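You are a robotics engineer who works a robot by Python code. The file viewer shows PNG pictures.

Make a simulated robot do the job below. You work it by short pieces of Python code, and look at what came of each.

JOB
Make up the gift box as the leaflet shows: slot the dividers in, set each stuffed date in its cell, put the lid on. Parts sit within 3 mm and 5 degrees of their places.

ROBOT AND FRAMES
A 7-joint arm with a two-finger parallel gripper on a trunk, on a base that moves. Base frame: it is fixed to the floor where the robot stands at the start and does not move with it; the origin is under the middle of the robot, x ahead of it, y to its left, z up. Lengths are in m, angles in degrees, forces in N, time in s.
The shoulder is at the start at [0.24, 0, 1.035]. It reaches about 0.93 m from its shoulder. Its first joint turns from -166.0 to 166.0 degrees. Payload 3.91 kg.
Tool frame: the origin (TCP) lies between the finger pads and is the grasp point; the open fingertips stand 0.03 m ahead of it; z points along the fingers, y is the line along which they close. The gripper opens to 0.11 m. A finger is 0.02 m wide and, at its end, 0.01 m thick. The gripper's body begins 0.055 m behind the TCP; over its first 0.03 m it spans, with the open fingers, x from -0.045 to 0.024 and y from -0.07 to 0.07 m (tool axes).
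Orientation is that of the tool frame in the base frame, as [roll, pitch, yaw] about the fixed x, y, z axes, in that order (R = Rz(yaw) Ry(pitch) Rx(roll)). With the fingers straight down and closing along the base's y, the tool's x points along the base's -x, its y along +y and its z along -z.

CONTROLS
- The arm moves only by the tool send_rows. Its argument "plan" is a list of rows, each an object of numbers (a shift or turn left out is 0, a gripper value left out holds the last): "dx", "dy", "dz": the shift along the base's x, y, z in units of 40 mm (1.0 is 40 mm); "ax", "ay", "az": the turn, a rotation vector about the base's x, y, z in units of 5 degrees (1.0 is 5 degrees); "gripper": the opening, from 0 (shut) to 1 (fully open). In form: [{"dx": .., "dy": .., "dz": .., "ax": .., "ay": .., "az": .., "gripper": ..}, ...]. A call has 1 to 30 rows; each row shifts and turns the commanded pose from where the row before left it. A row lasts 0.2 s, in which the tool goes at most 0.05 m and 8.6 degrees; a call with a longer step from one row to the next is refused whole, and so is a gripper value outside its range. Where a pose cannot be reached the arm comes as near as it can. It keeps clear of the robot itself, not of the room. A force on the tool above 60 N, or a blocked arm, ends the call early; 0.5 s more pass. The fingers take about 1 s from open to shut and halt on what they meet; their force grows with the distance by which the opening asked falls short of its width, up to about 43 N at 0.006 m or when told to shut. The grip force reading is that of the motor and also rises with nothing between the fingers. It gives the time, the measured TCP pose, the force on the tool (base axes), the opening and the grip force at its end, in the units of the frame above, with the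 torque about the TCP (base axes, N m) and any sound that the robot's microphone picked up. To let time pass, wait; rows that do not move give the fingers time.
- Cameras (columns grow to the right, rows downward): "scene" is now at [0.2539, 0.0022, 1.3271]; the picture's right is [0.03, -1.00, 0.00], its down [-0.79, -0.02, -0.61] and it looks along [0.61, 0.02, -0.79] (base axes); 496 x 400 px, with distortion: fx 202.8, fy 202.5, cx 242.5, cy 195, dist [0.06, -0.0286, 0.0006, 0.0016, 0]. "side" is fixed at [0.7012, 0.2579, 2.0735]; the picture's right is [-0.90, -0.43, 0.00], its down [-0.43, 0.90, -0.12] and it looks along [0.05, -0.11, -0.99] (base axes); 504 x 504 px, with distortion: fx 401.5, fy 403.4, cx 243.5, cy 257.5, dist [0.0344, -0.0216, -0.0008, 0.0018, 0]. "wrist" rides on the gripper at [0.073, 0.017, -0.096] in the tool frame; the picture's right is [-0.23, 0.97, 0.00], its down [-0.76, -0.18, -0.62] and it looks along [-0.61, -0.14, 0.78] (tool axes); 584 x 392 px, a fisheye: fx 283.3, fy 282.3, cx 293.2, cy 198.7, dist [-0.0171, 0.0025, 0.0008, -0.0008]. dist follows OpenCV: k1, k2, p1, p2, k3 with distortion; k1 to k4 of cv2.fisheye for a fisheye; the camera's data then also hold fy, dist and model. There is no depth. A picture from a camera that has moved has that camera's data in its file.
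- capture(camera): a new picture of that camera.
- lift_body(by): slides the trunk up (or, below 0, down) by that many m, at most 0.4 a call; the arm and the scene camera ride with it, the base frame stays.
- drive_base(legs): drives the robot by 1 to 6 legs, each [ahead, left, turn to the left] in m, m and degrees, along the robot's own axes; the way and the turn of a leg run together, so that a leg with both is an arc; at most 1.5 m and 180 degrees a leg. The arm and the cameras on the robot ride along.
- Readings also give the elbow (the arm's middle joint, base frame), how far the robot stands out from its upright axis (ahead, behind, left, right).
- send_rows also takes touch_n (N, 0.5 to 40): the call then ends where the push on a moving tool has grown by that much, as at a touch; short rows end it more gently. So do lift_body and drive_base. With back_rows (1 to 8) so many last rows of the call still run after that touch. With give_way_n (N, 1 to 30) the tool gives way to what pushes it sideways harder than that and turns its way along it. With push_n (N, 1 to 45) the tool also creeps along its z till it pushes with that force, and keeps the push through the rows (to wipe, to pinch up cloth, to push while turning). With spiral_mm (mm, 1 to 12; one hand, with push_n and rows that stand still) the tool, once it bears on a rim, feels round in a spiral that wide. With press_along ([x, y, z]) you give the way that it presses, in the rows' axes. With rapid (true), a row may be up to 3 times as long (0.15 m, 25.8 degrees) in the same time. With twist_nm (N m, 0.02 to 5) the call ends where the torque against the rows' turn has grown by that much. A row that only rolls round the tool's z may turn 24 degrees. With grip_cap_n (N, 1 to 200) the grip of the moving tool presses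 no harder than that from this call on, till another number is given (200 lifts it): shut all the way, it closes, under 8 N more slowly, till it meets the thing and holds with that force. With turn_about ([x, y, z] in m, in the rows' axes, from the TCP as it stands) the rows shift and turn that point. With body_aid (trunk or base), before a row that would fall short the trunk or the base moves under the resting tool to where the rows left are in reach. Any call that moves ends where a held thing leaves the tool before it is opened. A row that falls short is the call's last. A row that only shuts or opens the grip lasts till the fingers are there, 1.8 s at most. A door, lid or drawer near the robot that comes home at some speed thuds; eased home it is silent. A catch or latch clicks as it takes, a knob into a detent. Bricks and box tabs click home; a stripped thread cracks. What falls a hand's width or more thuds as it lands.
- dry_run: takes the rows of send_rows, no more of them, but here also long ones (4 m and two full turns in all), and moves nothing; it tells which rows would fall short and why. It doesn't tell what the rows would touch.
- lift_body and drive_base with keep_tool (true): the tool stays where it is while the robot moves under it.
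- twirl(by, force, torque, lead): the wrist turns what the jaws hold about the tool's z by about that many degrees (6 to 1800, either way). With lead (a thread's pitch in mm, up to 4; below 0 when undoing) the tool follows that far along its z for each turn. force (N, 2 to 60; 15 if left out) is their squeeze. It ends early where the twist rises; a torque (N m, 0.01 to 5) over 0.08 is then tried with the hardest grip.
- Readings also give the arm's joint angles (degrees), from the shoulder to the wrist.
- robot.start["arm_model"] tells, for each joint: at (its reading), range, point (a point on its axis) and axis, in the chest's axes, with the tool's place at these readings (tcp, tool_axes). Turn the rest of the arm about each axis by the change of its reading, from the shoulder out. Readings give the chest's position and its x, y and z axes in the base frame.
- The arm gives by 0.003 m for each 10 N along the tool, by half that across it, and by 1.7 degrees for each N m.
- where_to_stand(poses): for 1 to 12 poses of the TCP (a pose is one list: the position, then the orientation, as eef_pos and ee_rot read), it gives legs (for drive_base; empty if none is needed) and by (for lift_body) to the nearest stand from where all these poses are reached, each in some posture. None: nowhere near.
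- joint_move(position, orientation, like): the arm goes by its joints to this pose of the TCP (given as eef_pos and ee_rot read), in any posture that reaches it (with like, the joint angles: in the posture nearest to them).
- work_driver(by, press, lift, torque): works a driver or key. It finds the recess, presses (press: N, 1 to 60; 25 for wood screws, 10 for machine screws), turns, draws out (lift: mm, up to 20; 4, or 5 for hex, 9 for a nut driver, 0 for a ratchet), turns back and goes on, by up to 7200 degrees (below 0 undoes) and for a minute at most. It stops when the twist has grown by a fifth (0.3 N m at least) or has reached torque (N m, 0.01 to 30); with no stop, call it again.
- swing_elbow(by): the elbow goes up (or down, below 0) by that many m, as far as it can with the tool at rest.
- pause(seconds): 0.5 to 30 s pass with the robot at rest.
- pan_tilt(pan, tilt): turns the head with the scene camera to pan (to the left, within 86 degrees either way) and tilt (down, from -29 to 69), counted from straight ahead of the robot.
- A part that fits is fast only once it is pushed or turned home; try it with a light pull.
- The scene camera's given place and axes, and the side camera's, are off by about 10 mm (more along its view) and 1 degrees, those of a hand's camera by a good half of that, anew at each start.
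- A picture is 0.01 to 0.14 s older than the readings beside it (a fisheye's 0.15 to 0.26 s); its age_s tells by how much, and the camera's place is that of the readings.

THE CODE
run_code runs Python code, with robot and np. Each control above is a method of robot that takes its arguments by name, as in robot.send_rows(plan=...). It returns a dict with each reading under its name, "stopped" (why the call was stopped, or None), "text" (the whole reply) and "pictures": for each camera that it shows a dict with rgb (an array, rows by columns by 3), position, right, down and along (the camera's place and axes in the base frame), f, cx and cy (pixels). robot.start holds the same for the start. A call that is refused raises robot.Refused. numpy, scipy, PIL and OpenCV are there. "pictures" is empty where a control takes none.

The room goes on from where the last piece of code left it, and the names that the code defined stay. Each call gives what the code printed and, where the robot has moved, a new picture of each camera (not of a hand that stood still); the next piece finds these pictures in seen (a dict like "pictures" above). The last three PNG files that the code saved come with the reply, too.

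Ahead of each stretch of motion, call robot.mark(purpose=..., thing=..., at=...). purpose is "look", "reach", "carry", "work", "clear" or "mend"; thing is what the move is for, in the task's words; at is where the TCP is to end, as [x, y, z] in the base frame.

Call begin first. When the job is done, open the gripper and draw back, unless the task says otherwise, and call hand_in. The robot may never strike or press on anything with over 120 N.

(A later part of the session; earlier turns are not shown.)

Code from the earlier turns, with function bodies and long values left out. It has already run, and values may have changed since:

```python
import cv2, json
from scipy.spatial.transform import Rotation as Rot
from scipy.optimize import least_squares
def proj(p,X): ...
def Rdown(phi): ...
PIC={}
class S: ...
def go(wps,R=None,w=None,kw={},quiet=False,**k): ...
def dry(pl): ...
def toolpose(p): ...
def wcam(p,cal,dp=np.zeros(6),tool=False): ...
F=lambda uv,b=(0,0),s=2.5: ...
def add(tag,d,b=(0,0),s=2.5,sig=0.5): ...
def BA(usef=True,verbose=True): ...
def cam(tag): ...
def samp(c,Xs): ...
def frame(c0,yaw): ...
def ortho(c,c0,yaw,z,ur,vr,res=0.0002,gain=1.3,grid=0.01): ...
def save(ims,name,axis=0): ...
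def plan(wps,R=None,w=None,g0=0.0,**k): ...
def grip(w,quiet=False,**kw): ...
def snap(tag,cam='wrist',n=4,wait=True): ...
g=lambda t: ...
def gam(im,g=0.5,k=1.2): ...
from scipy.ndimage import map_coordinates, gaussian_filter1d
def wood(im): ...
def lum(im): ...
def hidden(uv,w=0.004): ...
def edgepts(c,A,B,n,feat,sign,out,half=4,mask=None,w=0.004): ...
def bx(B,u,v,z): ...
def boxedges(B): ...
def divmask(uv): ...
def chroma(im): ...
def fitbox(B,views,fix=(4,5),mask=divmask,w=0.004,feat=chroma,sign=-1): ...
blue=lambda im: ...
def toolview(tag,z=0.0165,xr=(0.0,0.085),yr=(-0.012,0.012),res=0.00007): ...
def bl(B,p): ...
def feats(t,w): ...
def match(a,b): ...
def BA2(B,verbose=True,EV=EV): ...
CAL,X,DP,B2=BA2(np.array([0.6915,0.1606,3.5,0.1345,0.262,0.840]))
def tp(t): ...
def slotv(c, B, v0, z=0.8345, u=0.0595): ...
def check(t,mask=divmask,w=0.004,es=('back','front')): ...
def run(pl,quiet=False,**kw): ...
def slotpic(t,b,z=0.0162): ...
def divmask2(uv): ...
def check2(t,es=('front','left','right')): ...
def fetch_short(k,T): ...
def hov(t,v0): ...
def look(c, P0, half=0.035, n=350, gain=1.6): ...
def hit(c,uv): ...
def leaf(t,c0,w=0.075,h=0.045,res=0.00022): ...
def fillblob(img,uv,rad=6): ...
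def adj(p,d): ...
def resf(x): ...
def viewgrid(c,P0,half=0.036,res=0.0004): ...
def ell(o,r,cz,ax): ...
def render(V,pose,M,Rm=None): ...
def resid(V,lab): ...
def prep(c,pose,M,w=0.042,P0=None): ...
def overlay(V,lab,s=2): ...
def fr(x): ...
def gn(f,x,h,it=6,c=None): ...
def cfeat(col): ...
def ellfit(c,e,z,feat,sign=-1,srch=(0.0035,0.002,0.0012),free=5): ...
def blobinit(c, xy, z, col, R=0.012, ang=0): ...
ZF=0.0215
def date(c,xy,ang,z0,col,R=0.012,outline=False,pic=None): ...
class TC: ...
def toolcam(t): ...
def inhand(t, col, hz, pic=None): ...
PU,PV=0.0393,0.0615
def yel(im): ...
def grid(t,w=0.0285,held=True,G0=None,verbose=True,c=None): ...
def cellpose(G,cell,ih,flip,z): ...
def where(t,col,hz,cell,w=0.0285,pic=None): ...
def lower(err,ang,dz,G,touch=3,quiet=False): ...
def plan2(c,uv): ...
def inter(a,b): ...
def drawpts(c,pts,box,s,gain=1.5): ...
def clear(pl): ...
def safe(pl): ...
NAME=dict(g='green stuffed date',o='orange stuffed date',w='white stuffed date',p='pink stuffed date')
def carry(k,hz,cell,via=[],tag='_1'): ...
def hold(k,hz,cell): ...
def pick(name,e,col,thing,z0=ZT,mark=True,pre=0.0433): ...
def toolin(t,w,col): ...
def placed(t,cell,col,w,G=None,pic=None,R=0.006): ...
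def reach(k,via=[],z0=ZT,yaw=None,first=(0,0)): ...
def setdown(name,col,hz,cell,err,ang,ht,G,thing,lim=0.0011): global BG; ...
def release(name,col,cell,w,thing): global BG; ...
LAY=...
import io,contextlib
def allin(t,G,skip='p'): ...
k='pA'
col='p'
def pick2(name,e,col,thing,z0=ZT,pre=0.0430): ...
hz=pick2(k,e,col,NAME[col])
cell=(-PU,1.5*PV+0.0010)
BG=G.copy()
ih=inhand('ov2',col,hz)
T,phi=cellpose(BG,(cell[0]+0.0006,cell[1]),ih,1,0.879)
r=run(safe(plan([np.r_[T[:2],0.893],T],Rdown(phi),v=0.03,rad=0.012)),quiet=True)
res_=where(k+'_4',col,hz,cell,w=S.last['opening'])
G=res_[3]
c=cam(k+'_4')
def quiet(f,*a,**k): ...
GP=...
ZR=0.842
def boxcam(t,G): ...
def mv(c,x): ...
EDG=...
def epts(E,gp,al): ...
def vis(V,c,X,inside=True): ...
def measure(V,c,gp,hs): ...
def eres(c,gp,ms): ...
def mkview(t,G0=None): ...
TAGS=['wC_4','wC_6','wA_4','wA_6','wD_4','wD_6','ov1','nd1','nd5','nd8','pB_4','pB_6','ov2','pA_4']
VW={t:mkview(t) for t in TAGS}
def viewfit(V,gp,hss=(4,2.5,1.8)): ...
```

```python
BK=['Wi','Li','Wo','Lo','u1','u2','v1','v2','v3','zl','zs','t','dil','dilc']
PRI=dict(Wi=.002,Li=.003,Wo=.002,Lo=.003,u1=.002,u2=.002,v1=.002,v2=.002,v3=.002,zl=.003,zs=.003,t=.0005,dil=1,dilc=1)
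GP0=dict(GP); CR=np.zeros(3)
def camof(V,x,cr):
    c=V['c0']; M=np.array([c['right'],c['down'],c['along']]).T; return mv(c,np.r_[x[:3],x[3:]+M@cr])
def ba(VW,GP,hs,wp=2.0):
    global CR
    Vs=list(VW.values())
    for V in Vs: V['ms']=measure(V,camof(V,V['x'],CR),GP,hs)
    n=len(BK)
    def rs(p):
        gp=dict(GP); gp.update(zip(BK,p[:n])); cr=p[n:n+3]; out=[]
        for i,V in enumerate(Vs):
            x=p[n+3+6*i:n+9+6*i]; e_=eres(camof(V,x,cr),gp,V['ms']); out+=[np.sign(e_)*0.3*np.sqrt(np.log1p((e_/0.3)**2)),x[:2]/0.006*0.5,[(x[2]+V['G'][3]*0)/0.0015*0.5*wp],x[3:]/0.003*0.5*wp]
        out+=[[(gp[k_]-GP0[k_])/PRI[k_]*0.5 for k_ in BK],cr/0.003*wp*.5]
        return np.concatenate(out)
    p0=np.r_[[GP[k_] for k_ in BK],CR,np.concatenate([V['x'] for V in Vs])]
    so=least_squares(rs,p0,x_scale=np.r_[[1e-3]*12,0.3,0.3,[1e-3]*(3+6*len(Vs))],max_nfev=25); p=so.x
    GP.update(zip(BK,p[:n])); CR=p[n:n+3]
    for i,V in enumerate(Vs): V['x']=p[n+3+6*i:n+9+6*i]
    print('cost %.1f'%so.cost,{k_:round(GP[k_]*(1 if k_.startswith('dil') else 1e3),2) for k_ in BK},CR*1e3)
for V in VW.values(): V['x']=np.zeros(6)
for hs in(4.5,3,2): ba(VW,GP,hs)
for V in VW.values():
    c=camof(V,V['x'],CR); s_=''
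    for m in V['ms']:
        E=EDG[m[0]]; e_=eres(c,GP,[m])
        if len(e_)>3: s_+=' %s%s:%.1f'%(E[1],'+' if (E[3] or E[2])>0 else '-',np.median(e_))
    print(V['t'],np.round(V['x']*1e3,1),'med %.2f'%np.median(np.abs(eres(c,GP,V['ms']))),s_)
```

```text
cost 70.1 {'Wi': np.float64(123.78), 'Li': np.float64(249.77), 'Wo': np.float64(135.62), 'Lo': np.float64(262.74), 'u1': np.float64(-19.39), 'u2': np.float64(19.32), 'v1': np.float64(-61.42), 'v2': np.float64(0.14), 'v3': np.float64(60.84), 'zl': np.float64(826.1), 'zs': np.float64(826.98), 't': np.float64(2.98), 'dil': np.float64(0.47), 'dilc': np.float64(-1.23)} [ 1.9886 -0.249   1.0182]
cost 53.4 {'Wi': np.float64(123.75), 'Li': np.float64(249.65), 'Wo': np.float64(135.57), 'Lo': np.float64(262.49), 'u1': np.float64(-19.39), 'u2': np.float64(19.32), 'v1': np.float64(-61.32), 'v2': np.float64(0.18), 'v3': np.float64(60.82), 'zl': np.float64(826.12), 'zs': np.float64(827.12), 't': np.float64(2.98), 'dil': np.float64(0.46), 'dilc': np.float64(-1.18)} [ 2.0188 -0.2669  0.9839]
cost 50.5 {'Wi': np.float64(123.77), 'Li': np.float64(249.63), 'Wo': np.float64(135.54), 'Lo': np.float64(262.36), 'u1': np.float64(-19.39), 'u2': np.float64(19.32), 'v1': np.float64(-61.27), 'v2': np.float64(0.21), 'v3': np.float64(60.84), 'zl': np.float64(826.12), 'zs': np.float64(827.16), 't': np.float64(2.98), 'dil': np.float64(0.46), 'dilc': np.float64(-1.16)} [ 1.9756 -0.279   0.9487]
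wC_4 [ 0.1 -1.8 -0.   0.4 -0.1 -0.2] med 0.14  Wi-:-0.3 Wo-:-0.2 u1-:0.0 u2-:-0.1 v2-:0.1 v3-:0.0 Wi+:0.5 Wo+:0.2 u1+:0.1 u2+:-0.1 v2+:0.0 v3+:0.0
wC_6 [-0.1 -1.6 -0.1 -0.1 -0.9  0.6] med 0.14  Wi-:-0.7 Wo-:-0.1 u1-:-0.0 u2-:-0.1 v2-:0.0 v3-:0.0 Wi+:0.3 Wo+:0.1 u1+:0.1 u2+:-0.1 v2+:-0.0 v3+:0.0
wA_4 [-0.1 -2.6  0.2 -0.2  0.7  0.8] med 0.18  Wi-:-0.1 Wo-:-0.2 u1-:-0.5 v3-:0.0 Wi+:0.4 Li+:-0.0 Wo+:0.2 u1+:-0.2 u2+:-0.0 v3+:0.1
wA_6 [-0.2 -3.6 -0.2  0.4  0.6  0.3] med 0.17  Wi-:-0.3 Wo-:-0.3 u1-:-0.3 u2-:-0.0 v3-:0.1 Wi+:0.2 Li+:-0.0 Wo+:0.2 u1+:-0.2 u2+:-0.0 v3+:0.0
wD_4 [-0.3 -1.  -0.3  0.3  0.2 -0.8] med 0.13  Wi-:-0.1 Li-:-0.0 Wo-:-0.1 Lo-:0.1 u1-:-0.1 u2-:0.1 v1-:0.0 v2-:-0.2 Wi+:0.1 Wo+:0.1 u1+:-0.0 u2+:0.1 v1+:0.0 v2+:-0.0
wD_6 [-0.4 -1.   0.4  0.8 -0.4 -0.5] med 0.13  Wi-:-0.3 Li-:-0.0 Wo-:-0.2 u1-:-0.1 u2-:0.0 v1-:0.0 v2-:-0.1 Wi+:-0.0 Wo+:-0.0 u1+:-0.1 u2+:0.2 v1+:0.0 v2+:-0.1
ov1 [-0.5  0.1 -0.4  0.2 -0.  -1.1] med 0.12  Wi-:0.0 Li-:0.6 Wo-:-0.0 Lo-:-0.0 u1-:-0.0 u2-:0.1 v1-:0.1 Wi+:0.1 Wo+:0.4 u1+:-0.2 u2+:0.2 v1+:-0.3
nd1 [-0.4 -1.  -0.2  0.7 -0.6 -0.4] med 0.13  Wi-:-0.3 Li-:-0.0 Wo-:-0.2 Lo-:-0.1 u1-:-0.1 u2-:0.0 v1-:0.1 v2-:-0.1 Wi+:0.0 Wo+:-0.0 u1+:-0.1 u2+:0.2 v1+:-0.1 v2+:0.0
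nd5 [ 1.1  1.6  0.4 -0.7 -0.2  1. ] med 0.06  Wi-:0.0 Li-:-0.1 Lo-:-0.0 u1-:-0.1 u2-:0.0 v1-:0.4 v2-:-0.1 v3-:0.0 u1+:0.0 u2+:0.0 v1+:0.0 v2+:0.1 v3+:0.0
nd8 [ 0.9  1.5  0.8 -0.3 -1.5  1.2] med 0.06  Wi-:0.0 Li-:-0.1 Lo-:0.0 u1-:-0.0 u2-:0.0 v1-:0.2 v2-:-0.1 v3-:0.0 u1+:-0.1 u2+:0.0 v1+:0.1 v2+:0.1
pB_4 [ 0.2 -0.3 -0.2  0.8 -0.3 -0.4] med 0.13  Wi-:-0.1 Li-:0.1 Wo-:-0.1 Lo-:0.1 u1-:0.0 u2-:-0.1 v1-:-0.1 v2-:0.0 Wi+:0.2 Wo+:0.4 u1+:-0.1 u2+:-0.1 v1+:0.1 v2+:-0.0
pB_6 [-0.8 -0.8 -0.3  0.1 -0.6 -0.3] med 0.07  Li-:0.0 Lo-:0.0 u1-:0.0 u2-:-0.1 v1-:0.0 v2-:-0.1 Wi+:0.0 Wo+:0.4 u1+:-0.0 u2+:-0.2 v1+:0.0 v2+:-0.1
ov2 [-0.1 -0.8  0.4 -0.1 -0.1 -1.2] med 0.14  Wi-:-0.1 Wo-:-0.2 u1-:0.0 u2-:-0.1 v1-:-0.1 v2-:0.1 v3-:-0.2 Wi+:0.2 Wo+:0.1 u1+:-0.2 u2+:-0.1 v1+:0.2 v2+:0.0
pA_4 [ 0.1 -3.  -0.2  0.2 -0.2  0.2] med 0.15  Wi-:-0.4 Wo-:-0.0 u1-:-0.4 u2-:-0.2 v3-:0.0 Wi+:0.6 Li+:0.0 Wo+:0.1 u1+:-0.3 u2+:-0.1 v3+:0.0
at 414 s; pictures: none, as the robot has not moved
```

```python
def dstate(t,key):
    order=list(PIC.keys()); i=order.index(t); first={(-1,.5):'wC_6',(0,1.5):'wA_6',(0,-1.5):'nd8',(1,-1.5):'pB_6',(-1,1.5):'pA_6'}
    first.update(FIRST)
    f=first.get(key); return f is None or (f in order and i>=order.index(f))
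FIRST={}
def dmeas(V):
    c=camof(V,V['x'],CR); V['ds']={}; th=np.linspace(0,2*np.pi,72,endpoint=False); z=0.8285
    for key,cl in LAY.items():
        if not dstate(V['t'],key): continue
        c_=np.array([key[0]*PU,key[1]*PV]); P=np.c_[c_[0]+0.006*np.sin(th),c_[1]+0.016*np.cos(th),np.full(72,z)]
        if vis(V,c,P).mean()<0.7 or np.linalg.norm(P[0,:2]-c['position'][:2])>1.15*(c['position'][2]-z): continue
        e_,md,q=ellfit(c,blobinit(c,c_,z,cl,0.005,90)+[0.0158,0.0057],z,cfeat(cl))
        if md>0.16 or not(15<e_[3]*1e3<17.5 and 5.2<e_[4]*1e3<7): continue
        a=np.radians(e_[2]);Rz=np.array([[np.cos(a),-np.sin(a)],[np.sin(a),np.cos(a)]]); n=np.c_[np.cos(th)/e_[3],np.sin(th)/e_[4]]@Rz.T; n/=np.linalg.norm(n,axis=1)[:,None]
        Q=np.c_[q,np.full(72,z)]; ok=vis(V,c,Q); T=np.c_[-n[:,1],n[:,0],np.zeros(72)]
        N=np.cross(T,Q-c['position']); N/=np.linalg.norm(N,axis=1)[:,None]; N*=np.sign((N[:,:2]*n).sum(1))[:,None]
        V['ds'][key]=(Q[ok],N[ok],e_)
def dres(d,sh,Q,N,key):
    a=np.radians(90+d[2]); ex=np.array([np.cos(a),np.sin(a),0]); ey=np.array([-np.sin(a),np.cos(a),0]); C=np.array([key[0]*PU+d[0],key[1]*PV+d[1],sh[3]])
    h=np.sqrt((sh[0]*N@ex)**2+(sh[1]*N@ey)**2+(sh[2]*np.clip(N[:,2],0,None))**2)
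    return (((Q-C)*N).sum(1)-h)*1e3
def dfit(VW,verbose=True):
    keys=[k_ for k_ in LAY if any(k_ in V['ds'] for V in VW.values())]
    def rs(p): return np.concatenate([dres(p[4+3*i:7+3*i],p[:4],*V['ds'][k_][:2],k_) for i,k_ in enumerate(keys) for V in VW.values() if k_ in V['ds']])
    so=least_squares(rs,np.r_[0.016,0.0056,0.003,0.828,np.zeros(3*len(keys))],loss='cauchy',f_scale=0.25,x_scale=np.r_[[1e-3]*4,[1e-3,1e-3,2]*len(keys)]); p=so.x; print('shape',np.round(p[:4]*1e3,2),'med %.2f'%np.median(np.abs(so.fun))); out={}
    for i,k_ in enumerate(keys):
        d=p[4+3*i:7+3*i]; s_=''; out[k_]=d
        for V in VW.values():
            if k_ in V['ds']:
                x=least_squares(lambda x:dres(x,p[:4],*V['ds'][k_][:2],k_),d,loss='cauchy',f_scale=0.25,x_scale=[1e-3,1e-3,2]).x; s_+=' %s(%.1f,%.1f)'%(V['t'],x[0]*1e3,x[1]*1e3)
        print(LAY[k_],k_,'du %.1f dv %.1f |%.1f| ang %.1f'%(d[0]*1e3,d[1]*1e3,np.hypot(*d[:2])*1e3,d[2]),s_ if verbose else '')
    return p[:4],out
for V in VW.values(): dmeas(V)
SH,DD=dfit(VW)
```

```text
shape [ 15.89   5.58   5.72 827.83] med 0.13
g (1, 1.5) du -1.2 dv -2.5 |2.8| ang 0.3  wC_4(-1.3,-2.3) wC_6(-1.1,-2.3) wA_4(-1.1,-2.6) wA_6(-1.2,-2.6) pA_4(-1.3,-2.5)
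o (1, 0.5) du -1.7 dv -2.0 |2.6| ang 1.0  wC_4(-1.7,-1.9) wC_6(-1.7,-2.0)
w (1, -0.5) du -1.5 dv -0.6 |1.6| ang -1.3  wC_6(-1.5,-1.0) wD_4(-1.4,-0.6) wD_6(-1.5,-0.6) pB_4(-1.6,-0.4) pB_6(-1.6,-0.5) ov2(-1.6,-0.6)
p (1, -1.5) du -1.5 dv -0.2 |1.5| ang -0.0  pB_6(-1.5,-0.2)
w (0, 1.5) du -1.3 dv -2.6 |2.9| ang 0.9  wA_6(-1.3,-2.7) pA_4(-1.3,-2.6)
g (0, 0.5) du 0.7 dv 0.7 |1.0| ang -0.2  wC_4(0.9,0.5) wC_6(0.9,0.4) nd5(0.3,1.0) nd8(0.4,1.0) ov2(0.8,0.6)
g (0, -0.5) du 1.8 dv -0.4 |1.8| ang 0.2  wD_4(1.8,-0.5) wD_6(1.8,-0.5) nd1(1.9,-0.5) nd5(1.5,-0.2) nd8(1.5,-0.2) pB_4(1.8,-0.4) pB_6(1.8,-0.5)
w (0, -1.5) du 0.0 dv 0.2 |0.2| ang 1.4  nd8(0.0,0.2)
w (-1, 0.5) du 1.0 dv -2.0 |2.2| ang 0.6  wC_6(1.1,-2.4) nd5(1.0,-1.7) nd8(1.0,-1.7) ov2(1.0,-2.1)
o (-1, -0.5) du 0.6 dv -0.3 |0.7| ang 0.7  wD_4(0.6,-0.4) wD_6(0.6,-0.4) nd1(0.6,-0.4) nd5(0.5,-0.2) nd8(0.5,-0.2) pB_4(0.6,-0.4)
g (-1, -1.5) du 0.7 dv -0.5 |0.9| ang 0.2  ov1(0.7,-0.5) nd1(0.6,-0.5) nd5(0.7,-0.4) nd8(0.7,-0.4) pB_4(1.1,-0.4)
at 414 s; pictures: none, as the robot has not moved
```

```python
def regview(t,G0=None,held=None):
    V=mkview(t,G0); 
    if held is not None: V['held']=held
    for hs in(4.5,3,2):
        V['ms']=measure(V,camof(V,V['x'],CR),GP,hs)
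        def rs(x):
            e_=eres(camof(V,x,CR),GP,V['ms']); return np.r_[np.sign(e_)*0.3*np.sqrt(np.log1p((e_/0.3)**2)),x[:2]/0.006*0.5,x[2]/0.0015,x[3:]/0.003]
        V['x']=least_squares(rs,V['x'],x_scale=1e-3,max_nfev=30).x
    V['c']=camof(V,V['x'],CR); V['med']=np.median(np.abs(eres(V['c'],GP,V['ms'])))
    ct=wcam(PIC[t],CAL,tool=True); Mt=np.array([ct['right'],ct['down'],ct['along']]).T; c=camof(V,V['x'],0*CR); Mb=np.array([c['right'],c['down'],c['along']]).T
    V['R']=Mb@Mt.T; V['p']=c['position']-V['R']@ct['position']   # tool in the box frame
    return V
def where2(t,col,key,hz=0.0445):
    V=regview(t); ih=quiet(inhand,t,col,hz); p=V['p']+V['R']@np.array([ih[0],-ih[1],hz-ZF]); d=p[:2]-[key[0]*PU,key[1]*PV]
    ang=(np.degrees(np.arctan2(V['R'][1,0],V['R'][0,0]))+ih[2])%180-90
    print('  %s in hand: du %.2f dv %.2f ang %.1f  TCP z %.4f med %.2f'%(t,d[0]*1e3,d[1]*1e3,ang,V['p'][2],V['med'])); return d,ang,V
for t,cl,key,land in[('wC_5','w',(-1,.5),(1.0,-2.0)),('wA_5','w',(0,1.5),(-1.3,-2.6)),('wD_5b','w',(0,-1.5),(1.5,-3.1)),('pB_5b','p',(1,-1.5),(-1.5,-0.2))]:
    d,_,_=where2(t,cl,key); print('     landed minus held',np.round(np.array(land)-d*1e3,1))
d,ang,V=where2('pA_4','p',(-1,1.5))
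```

```text
wC_5 in hand: du 0.79 dv -2.00 ang -0.3  TCP z 0.8689 med 0.14
     landed minus held [ 0.2 -0. ]
  wA_5 in hand: du -1.16 dv -0.57 ang 0.2  TCP z 0.8584 med 0.22
     landed minus held [-0.1 -2. ]
  wD_5b in hand: du 0.87 dv -1.32 ang 0.4  TCP z 0.8592 med 0.13
     landed minus held [ 0.6 -1.8]
  pB_5b in hand: du -0.75 dv -0.19 ang -0.2  TCP z 0.8701 med 0.14
     landed minus held [-0.8 -0. ]
  pA_4 in hand: du 1.58 dv -0.17 ang -0.1  TCP z 0.8782 med 0.15
at 414 s; pictures: none, as the robot has not moved
```

```python
key=(-1,1.5); aim=np.array([0.0007,-0.0002]); G=V['G']; o,eu,ev=frame(G[:2],G[2])
r=lower((d-aim)*0.85,ang,V['p'][2]-0.8695,G,touch=4.5,quiet=True); print(r['stopped'])
snap('pA_5',n=4); d,ang,V=where2('pA_5','p',key); fz=S.last['mean force'][2]; print(S.last['mean force'])
if np.abs(d-aim).max()>0.001 or fz>0.7 or V['p'][2]>0.872:
    x=(d-aim)*0.75; dz=-0.0012 if fz>0.7 else max(0,V['p'][2]-0.8703)
    go([S.p-x[0]*eu-x[1]*ev-[0,0,dz]],n=2,quiet=True,kw=dict(touch_n=4.5))
    snap('pA_5b',n=4); d,ang,V=where2('pA_5b','p',key); fz=S.last['mean force'][2]; print(S.last['mean force'])
if np.abs(d-aim).max()<0.0012 and fz<=0.7 and V['p'][2]<0.873:
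    robot.mark(purpose='clear',thing=NAME['p'],at=[S.p[0],S.p[1],0.88])
    r=grip(S.last['opening']+0.0039,quiet=True); print('  opened',r['opening'],r['force'])
    snap('pA_6',n=6); V=regview('pA_6'); dmeas(V); VW['pA_6']=V; SH,DD=dfit(VW,verbose=False)
    save(ortho(V['c'],(0,0),0,0.8278,(-0.075,0.075),(-0.02,0.14),0.0002,gain=1.8),'a.png'); print(V['p'])
else: print('not released')
```

```text
None
  pA_5 in hand: du 0.01 dv -1.15 ang -0.2  TCP z 0.8696 med 0.14
[-0.15, -0.07, -0.1]
  opened 0.026 [1.1, -0.5, 0.4]
shape [ 15.89   5.58   5.67 827.87] med 0.13
g (1, 1.5) du -1.2 dv -2.5 |2.8| ang 0.3 
o (1, 0.5) du -1.7 dv -1.9 |2.6| ang 1.0 
w (1, -0.5) du -1.5 dv -0.6 |1.6| ang -1.3 
p (1, -1.5) du -1.5 dv -0.2 |1.5| ang -0.0 
w (0, 1.5) du -1.2 dv -2.6 |2.9| ang 0.8 
g (0, 0.5) du 0.7 dv 0.7 |1.0| ang -0.2 
g (0, -0.5) du 1.8 dv -0.4 |1.8| ang 0.2 
w (0, -1.5) du 0.0 dv 0.2 |0.2| ang 1.4 
p (-1, 1.5) du 3.2 dv -1.7 |3.6| ang 0.4 
w (-1, 0.5) du 1.0 dv -2.1 |2.3| ang 0.5 
o (-1, -0.5) du 0.6 dv -0.3 |0.7| ang 0.7 
g (-1, -1.5) du 0.7 dv -0.5 |0.9| ang 0.1 
[-0.0352  0.0903  0.8696]
at 417 s; pictures: scene, wrist, side, a.png
```

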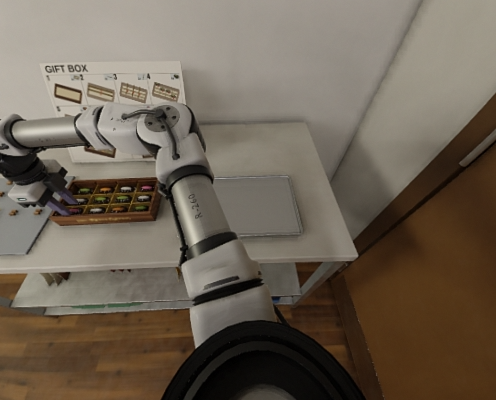

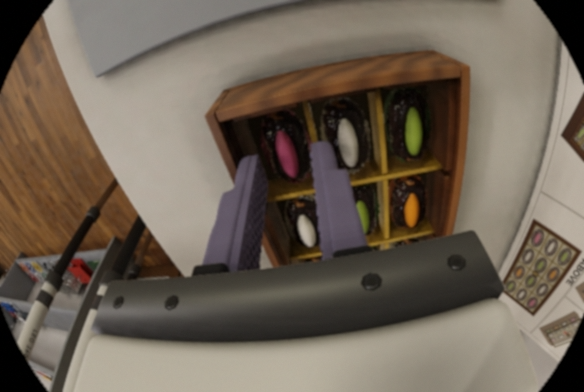

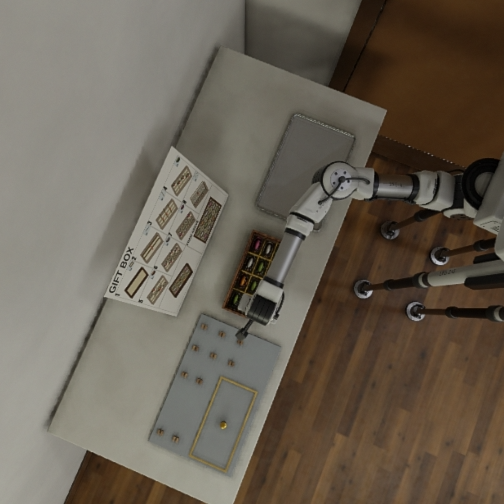

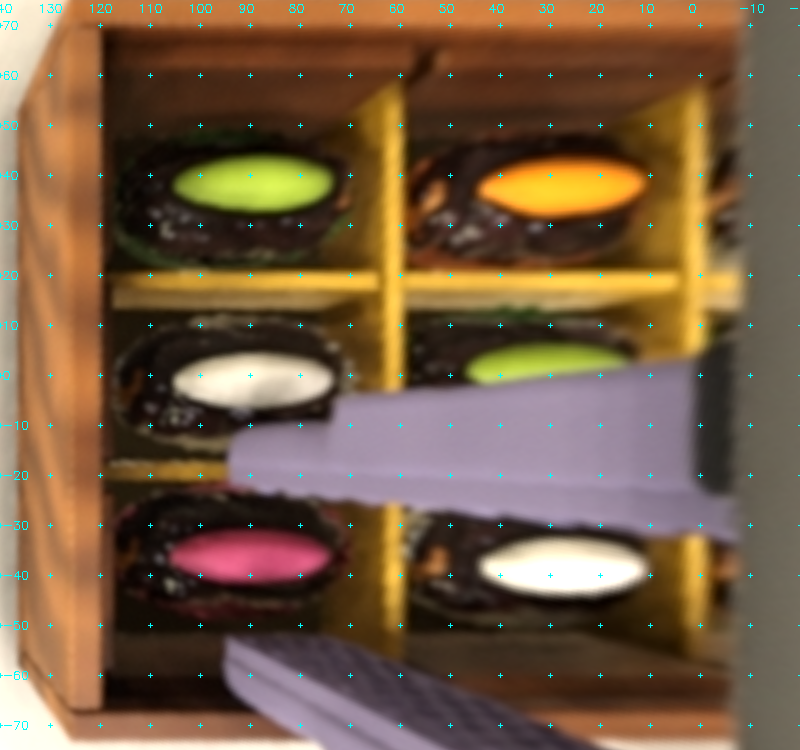

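```python
BG=V['G'].copy(); print(BG)
def tb(t,keys=(),show=None):
    global BG
    snap(t,n=5); V=regview(t); BG=V['G'].copy(); dmeas(V); s_=''
    for k_ in keys:
        if k_ in V['ds']:
            x=least_squares(lambda x:dres(x,SH,*V['ds'][k_][:2],k_),np.zeros(3),loss='cauchy',f_scale=0.25,x_scale=[1e-3,1e-3,2]).x; s_+='  %s%s (%.1f,%.1f,%.1f)'%(LAY[k_],k_,x[0]*1e3,x[1]*1e3,x[2]); V.setdefault('dd',{})[k_]=x
    print(t,'tool',np.round(V['p']*1e3,1),'w',S.last['opening'],'F',S.last['mean force'],'med %.2f'%V['med'],s_)
    if show: save(ortho(V['c'],(0,0),0,0.8278,(-0.075,0.075),show,0.0002,gain=1.8),'a.png')
    return V
def wb(V,p):  # command that puts the tool at p (box frame)
    o,eu,ev=frame(V['G'][:2],V['G'][2]); d=np.array(p)-V['p']; return S.p+d[0]*eu+d[1]*ev+[0,0,d[2]]
T=wb(V,[0.0183,0.0605,0.8665])
robot.mark(purpose='mend',thing='white and green stuffed dates',at=(T+[0,0.005,-0.006]).tolist())
r=run(safe(plan([S.p+[0.004,-0.001,0.005],np.r_[T[:2],S.p[2]+0.005],T],Rdown(BG[2]+90),v=0.02,rad=0.006)),quiet=True); assert not r['stopped']
V=tb('ps1',[(0,1.5),(1,1.5),(-1,1.5),(1,.5),(0,.5)],show=(0,0.14))
```

```text
[0.6994 0.1593 4.4786 0.8252]
  path 6 rows; every row is in reach ; clear of leaflet, wall (np.float64(0.135), np.float64(0.356))
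ps1 tool [ 19.3  63.2 866.2] w 0.026 F [0.32, 0.04, 0.09] med 0.16   w(0, 1.5) (-1.1,0.8,0.6)  g(1, 1.5) (-1.2,0.9,0.6)  p(-1, 1.5) (3.3,1.6,-0.5)
at 419 s; pictures: scene, wrist, side, a.png
```

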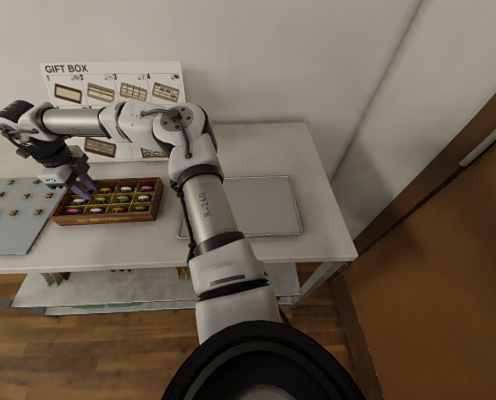

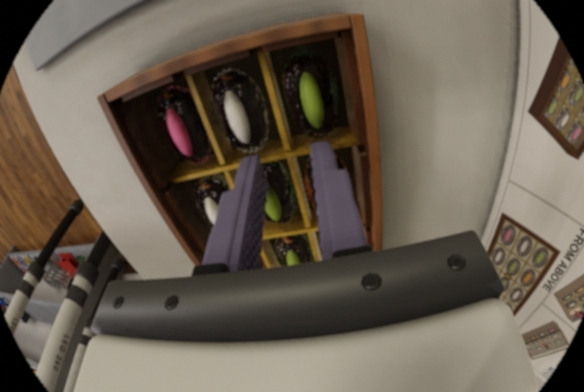

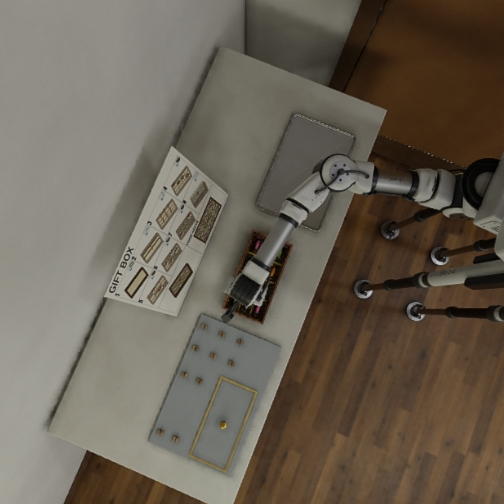

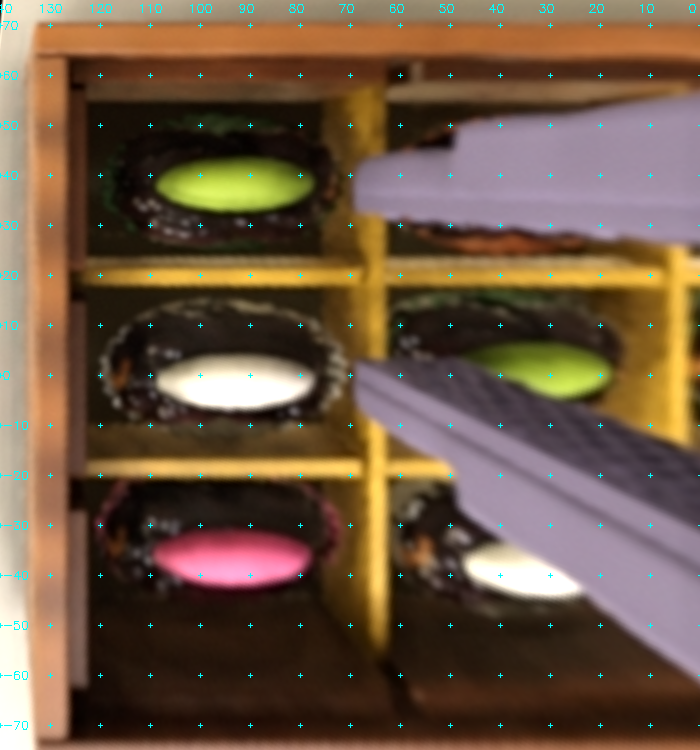

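```python
def regview(t,G0=None,held=None,starts=(-0.0045,-0.003,-0.0015,0,0.0015,0.003)):
    V=mkview(t,G0)
    if held is not None: V['held']=held
    best=None
    for dv in starts:
        x=np.array([0,dv,0,0,0,0.])
        for hs in(3,2):
            ms=measure(V,camof(V,x,CR),GP,hs)
            def rs(x):
                e_=eres(camof(V,x,CR),GP,ms); return np.r_[np.sign(e_)*0.3*np.sqrt(np.log1p((e_/0.3)**2)),x[:2]/0.006*0.5,x[2]/0.0015,x[3:]/0.003]
            x=least_squares(rs,x,x_scale=1e-3,max_nfev=20).x
        sc=np.exp(-(eres(camof(V,x,CR),GP,ms)/0.5)**2).sum()
        if best is None or sc>best[0]: best=(sc,x,ms)
    V['sc'],V['x'],V['ms']=best
    V['c']=camof(V,V['x'],CR); V['med']=np.median(np.abs(eres(V['c'],GP,V['ms'])))
    ct=wcam(PIC[t],CAL,tool=True); Mt=np.array([ct['right'],ct['down'],ct['along']]).T; c=camof(V,V['x'],0*CR); Mb=np.array([c['right'],c['down'],c['along']]).T
    V['R']=Mb@Mt.T; V['p']=c['position']-V['R']@ct['position']
    return V
def rep(V,keys=(),show=None):
    dmeas(V); s_=''
    for k_ in keys:
        if k_ in V['ds']:
            x=least_squares(lambda x:dres(x,SH,*V['ds'][k_][:2],k_),np.zeros(3),loss='cauchy',f_scale=0.25,x_scale=[1e-3,1e-3,2]).x; s_+='  %s%s (%.1f,%.1f,%.1f)'%(LAY[k_],k_,x[0]*1e3,x[1]*1e3,x[2]); V.setdefault('dd',{})[k_]=x
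    print(V['t'],'tool',np.round(V['p']*1e3,1),'w',S.last['opening'],'F',S.last['mean force'],'med %.2f'%V['med'],s_)
    print('    v edges:',' '.join('%s%s:%.1f(%d)'%(EDG[m[0]][1],'+' if (EDG[m[0]][3] or EDG[m[0]][2])>0 else '-',np.median(eres(V['c'],GP,[m])),len(m[1])) for m in V['ms'] if EDG[m[0]][0]==1))
    if show: save(ortho(V['c'],(0,0),0,0.8278,(-0.075,0.075),show,0.0002,gain=1.8),'a.png')
    return V
def tb(t,keys=(),show=None):
    snap(t,n=5); return rep(regview(t),keys,show)
print(BG); BG=VW['pA_6']['G'].copy()
V=rep(regview('ps1'),[(0,1.5),(1,1.5),(-1,1.5),(1,.5),(0,.5)],show=(0,0.14)); print(V['G'],V['x'])
```

```text
[0.6985 0.1595 4.3396 0.8243]
ps1 tool [ 19.3  59.7 866.1] w 0.026 F [0.32, 0.04, 0.09] med 0.24   w(0, 1.5) (-1.1,-2.7,0.6)  g(1, 1.5) (-1.2,-2.6,0.5)  p(-1, 1.5) (3.4,-1.8,-0.5)
    v edges: v3-:0.2(13) Li+:-0.2(28) v3+:-0.3(11)
[0.6985 0.1595 4.3396 0.8243] [-0.0005 -0.0032 -0.0001  0.001  -0.0001 -0.0019]
at 419 s; pictures: a.png
```

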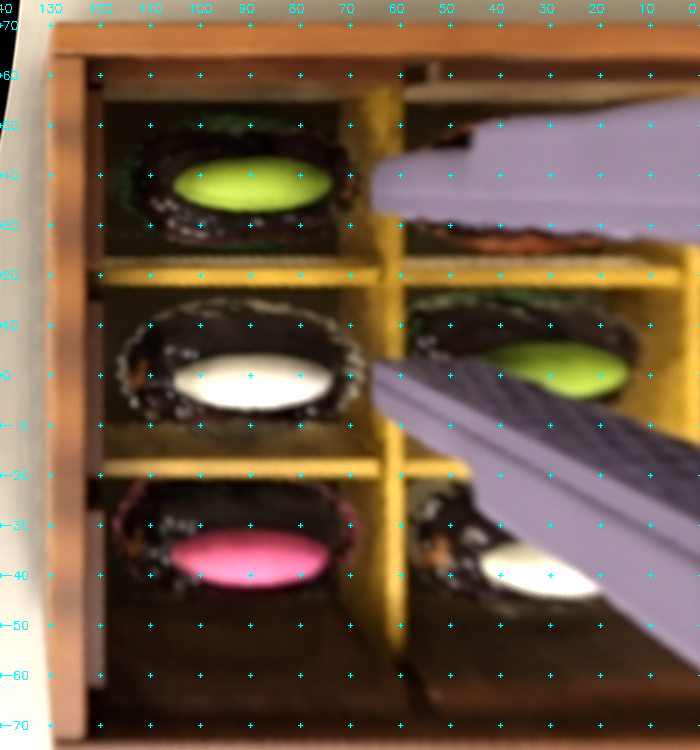

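```python
K1=[(0,1.5),(1,1.5),(-1,1.5)]
r=go([wb(V,[0.0186,0.0605,0.8605]),wb(V,[0.0186,0.0645,0.8605])],n=6,rad=0.001,quiet=True,kw=dict(touch_n=4.5)); print(r['stopped'])
V=tb('ps2',K1,show=(0,0.14))
```

```text
None
ps2 tool [ 18.6  64.9 860.1] w 0.026 F [0.17, -0.28, 0.56] med 0.25   g(1, 1.5) (-1.1,-2.7,0.2)  p(-1, 1.5) (3.4,-2.0,-0.7)
    v edges: v3-:0.3(11) Li+:-0.1(28) v3+:-0.4(11)
at 421 s; pictures: scene, wrist, side, a.png
```

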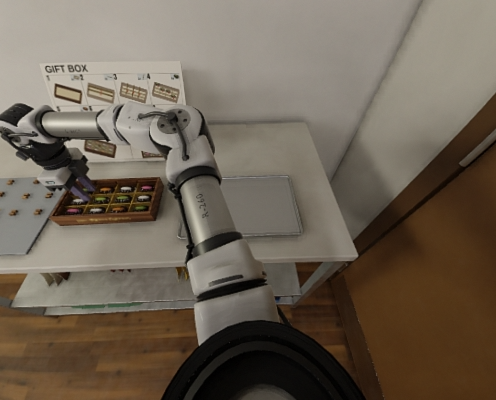

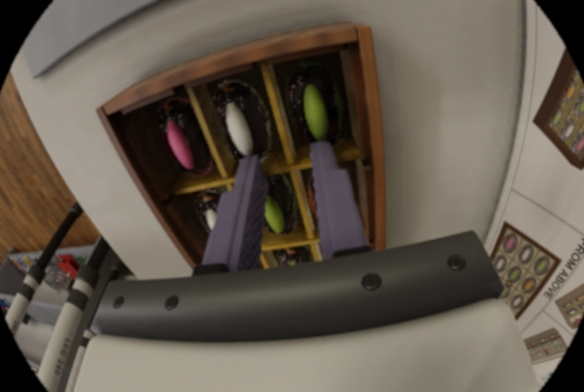

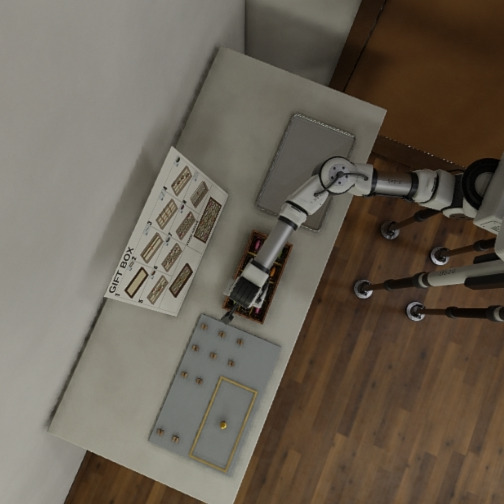

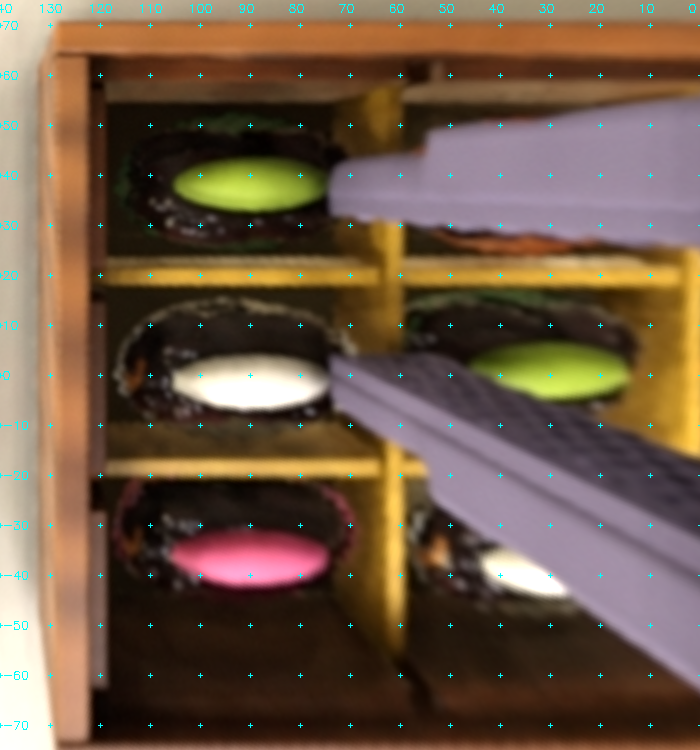

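```python
r=go([wb(V,[0.0186,0.0671,0.8600])],n=4,quiet=True,kw=dict(touch_n=4.5)); print(r['stopped'])
V=tb('ps3',K1,show=(0,0.14))
```

```text
None
ps3 tool [ 18.4  67.3 861.5] w 0.0259 F [-0.36, -1.35, 2.95] med 0.22   w(0, 1.5) (-1.4,-1.8,-0.1)  g(1, 1.5) (-1.2,-1.6,0.5)  p(-1, 1.5) (3.4,-1.9,-0.5)
    v edges: v3-:0.1(10) Li+:-0.2(28) v3+:-0.3(11)
at 423 s; pictures: scene, wrist, side, a.png
```

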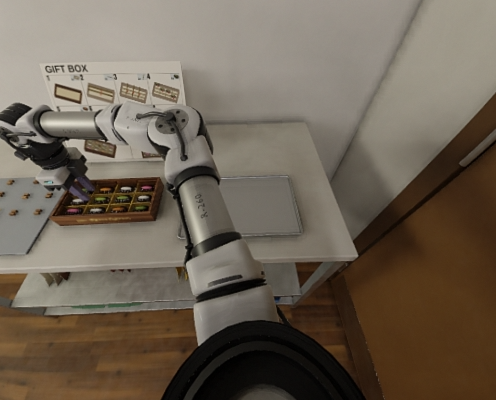

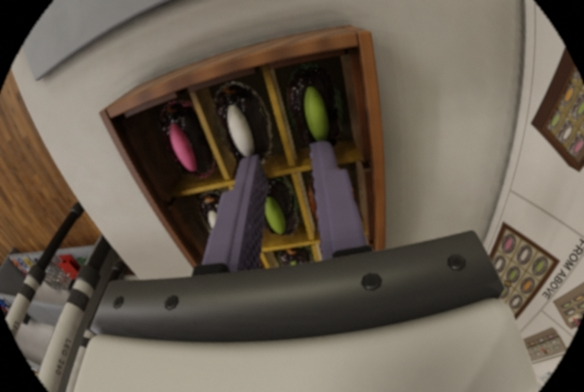

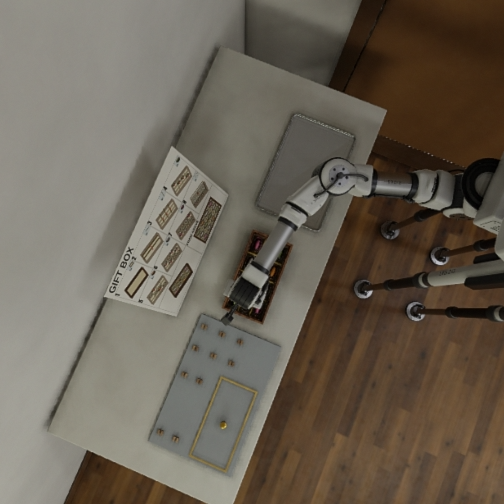

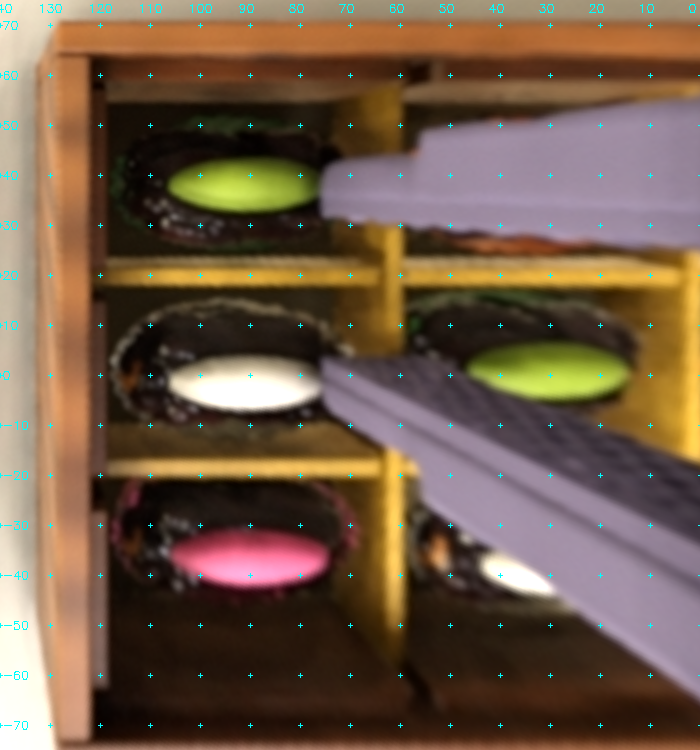

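```python
o,eu,ev=frame(V['G'][:2],V['G'][2])
r=go([S.p+0.0013*ev],n=2,quiet=True,kw=dict(touch_n=5)); print(r['stopped'])
V=tb('ps4',K1,show=(0,0.14))
```

```text
None
ps4 tool [ 18.4  68.9 862. ] w 0.026 F [0.06, -1.89, 2.49] med 0.24   w(0, 1.5) (-1.4,-0.9,-0.2)  g(1, 1.5) (-1.3,-0.5,0.2)  p(-1, 1.5) (3.4,-1.9,-0.2)
    v edges: v3-:0.2(10) Li+:-0.2(28) v3+:-0.3(10)
at 424 s; pictures: scene, wrist, side, a.png
```

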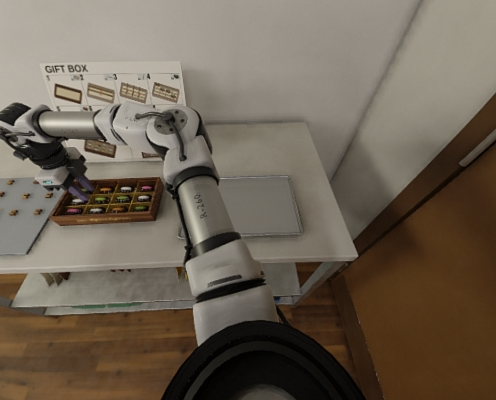

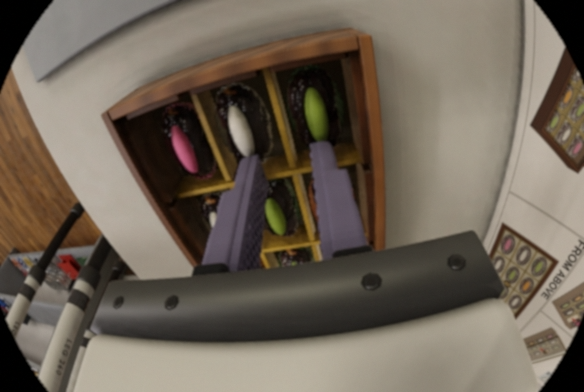

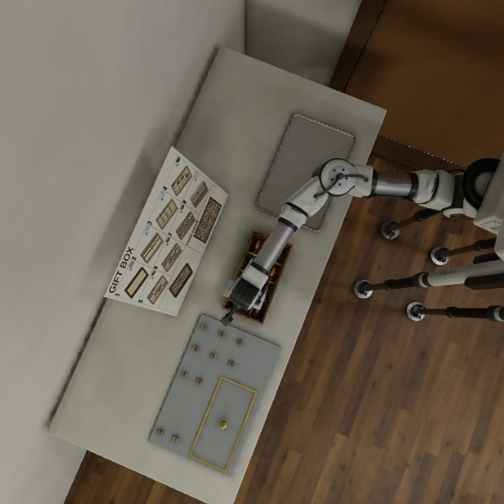

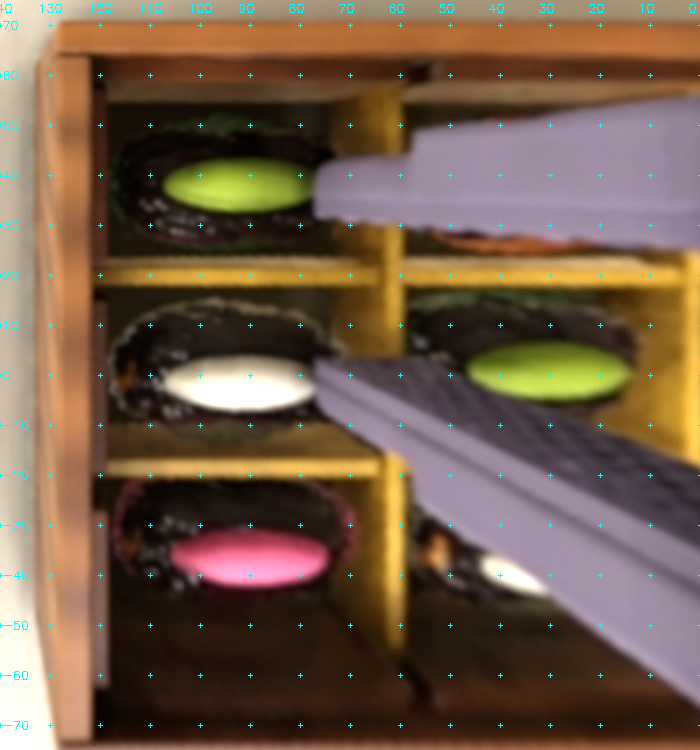

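```python
T=wb(V,[-0.0003,0.0,0.8645]); zt=T[2]+0.008
robot.mark(purpose='mend',thing='orange and white stuffed dates',at=(T+[0,0.007,-0.004]).tolist())
r=run(safe(plan([np.r_[(S.p-0.004*ev)[:2],zt],np.r_[T[:2],zt],T],None,0.066,g0=0.2,v=0.015,rad=0.006)),quiet=True); assert not r['stopped']
K2=[(1,.5),(0,.5),(-1,.5)]
V=tb('ps5',K2,show=(-0.07,0.09))
```

```text
path 8 rows; every row is in reach ; clear of leaflet, wall (np.float64(0.135), np.float64(0.357))
ps5 tool [ -0.9   0.3 863.7] w 0.0662 F [-0.17, -0.18, -0.36] med 0.11   o(1, 0.5) (-1.6,-1.8,1.1)  g(0, 0.5) (1.0,0.6,0.6)  w(-1, 0.5) (1.1,-2.3,0.1)
    v edges: v2-:-0.2(14) v3-:0.0(27) v2+:-0.0(14) v3+:-0.1(27)
at 426 s; pictures: scene, wrist, side, a.png
```

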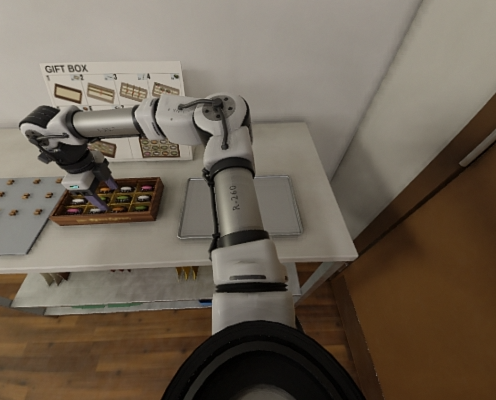

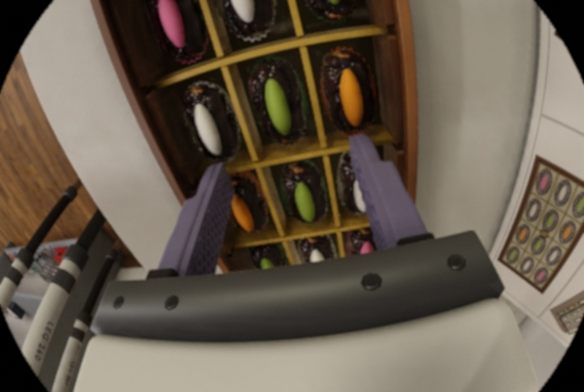

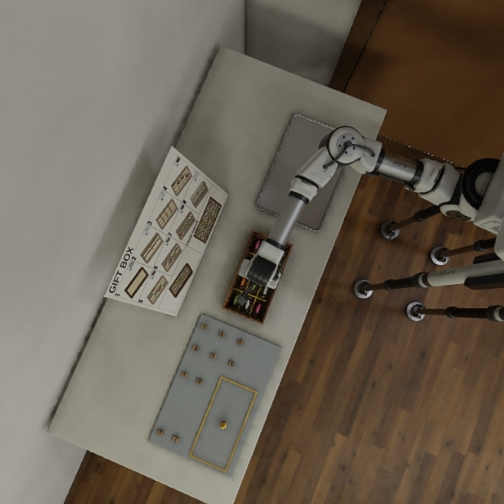

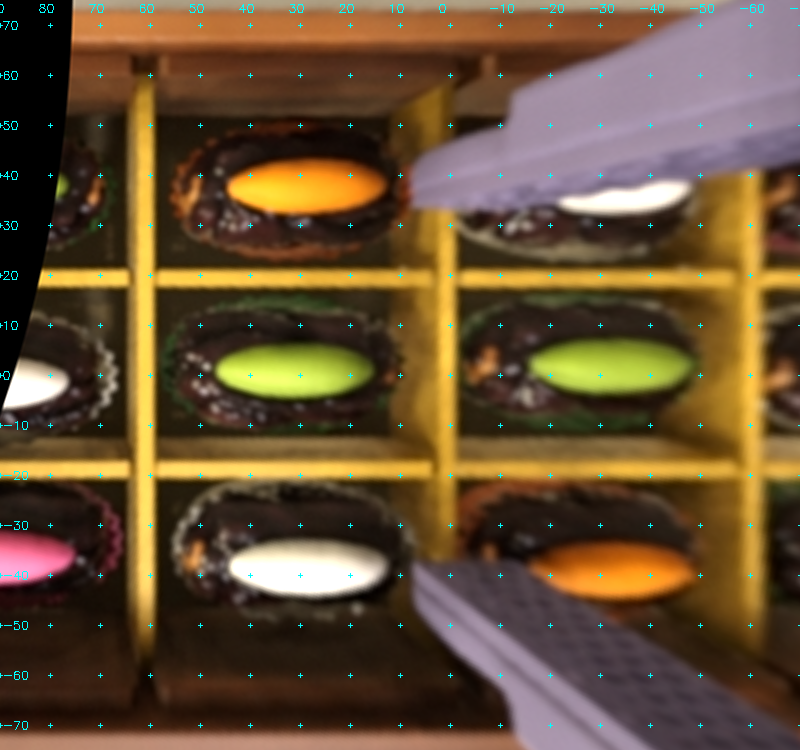

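```python
r=go([wb(V,[-0.0005,0.0015,0.8598]),wb(V,[-0.0005,0.0068,0.8598])],n=7,rad=0.001,quiet=True,kw=dict(touch_n=5)); print(r['stopped'])
V=tb('ps6',K2,show=(-0.07,0.09))
```

```text
None
ps6 tool [ -0.5   7.1 860.3] w 0.0662 F [0.19, -1.06, 2.11] med 0.13   o(1, 0.5) (-1.1,1.2,1.6)  g(0, 0.5) (0.9,0.5,0.4)  w(-1, 0.5) (1.2,1.6,0.2)
    v edges: v2-:-0.1(13) v3-:0.1(27) v2+:0.1(13) v3+:-0.1(27)
at 429 s; pictures: scene, wrist, side, a.png
```

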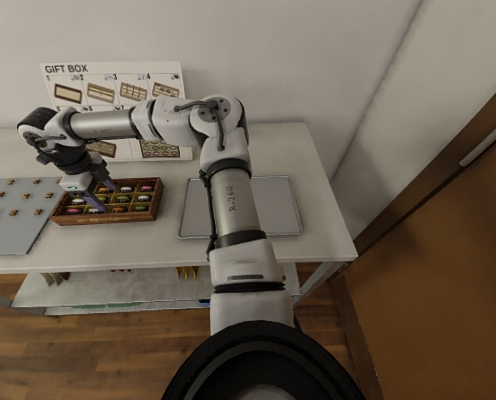

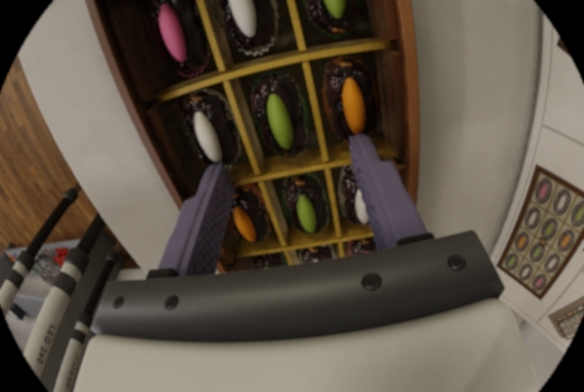

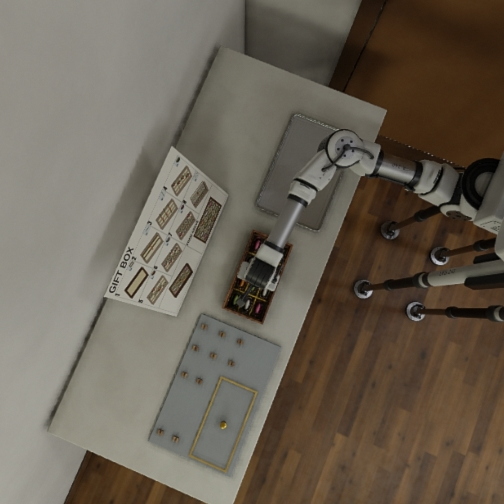

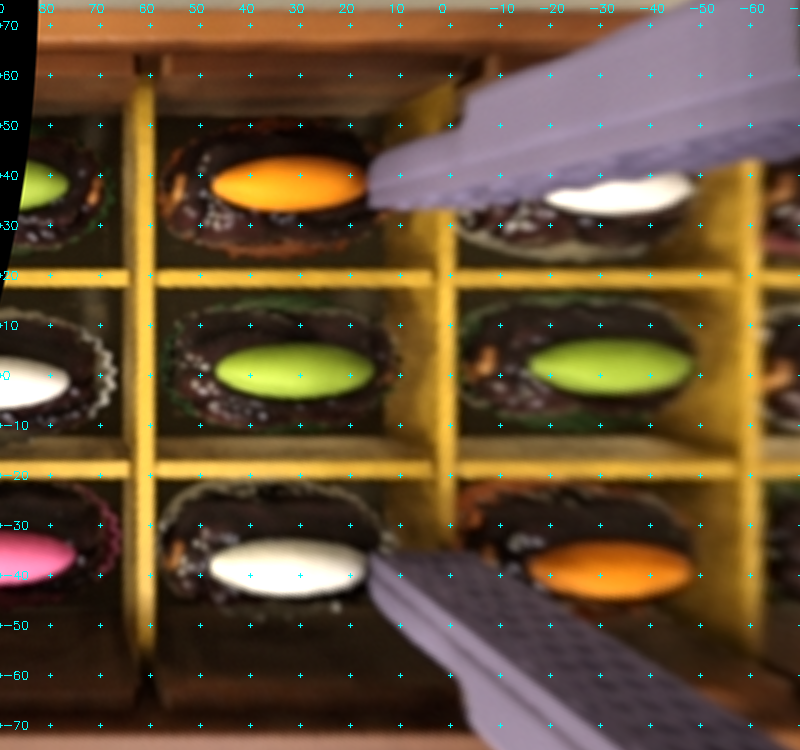

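```python
o,eu,ev=frame(V['G'][:2],V['G'][2])
T=wb(V,[-0.0585,0.0905,0.8660]); zt=T[2]+0.018
robot.mark(purpose='mend',thing=NAME['p'],at=(T+[-0.005,0,-0.006]).tolist())
r=run(safe(plan([np.r_[(S.p-0.004*ev)[:2],zt],np.r_[T[:2],zt],T],None,None,v=0.025,rad=0.008)),quiet=True); assert not r['stopped']
K3=[(-1,1.5),(0,1.5),(1,1.5),(-1,.5),(0,.5),(1,.5)]
V=tb('ps7',K3,show=(0,0.14))
```

```text
path 8 rows; every row is in reach ; clear of leaflet, wall (np.float64(0.151), np.float64(0.374))
ps7 tool [-58.6  90.5 866.2] w 0.0662 F [0.09, 0.16, 0.07] med 0.14   p(-1, 1.5) (3.2,-1.7,-0.6)  w(-1, 0.5) (1.2,1.0,0.2)
    v edges: v3-:0.1(18) Li+:-0.0(28) v3+:0.0(18)
at 431 s; pictures: scene, wrist, side, a.png
```

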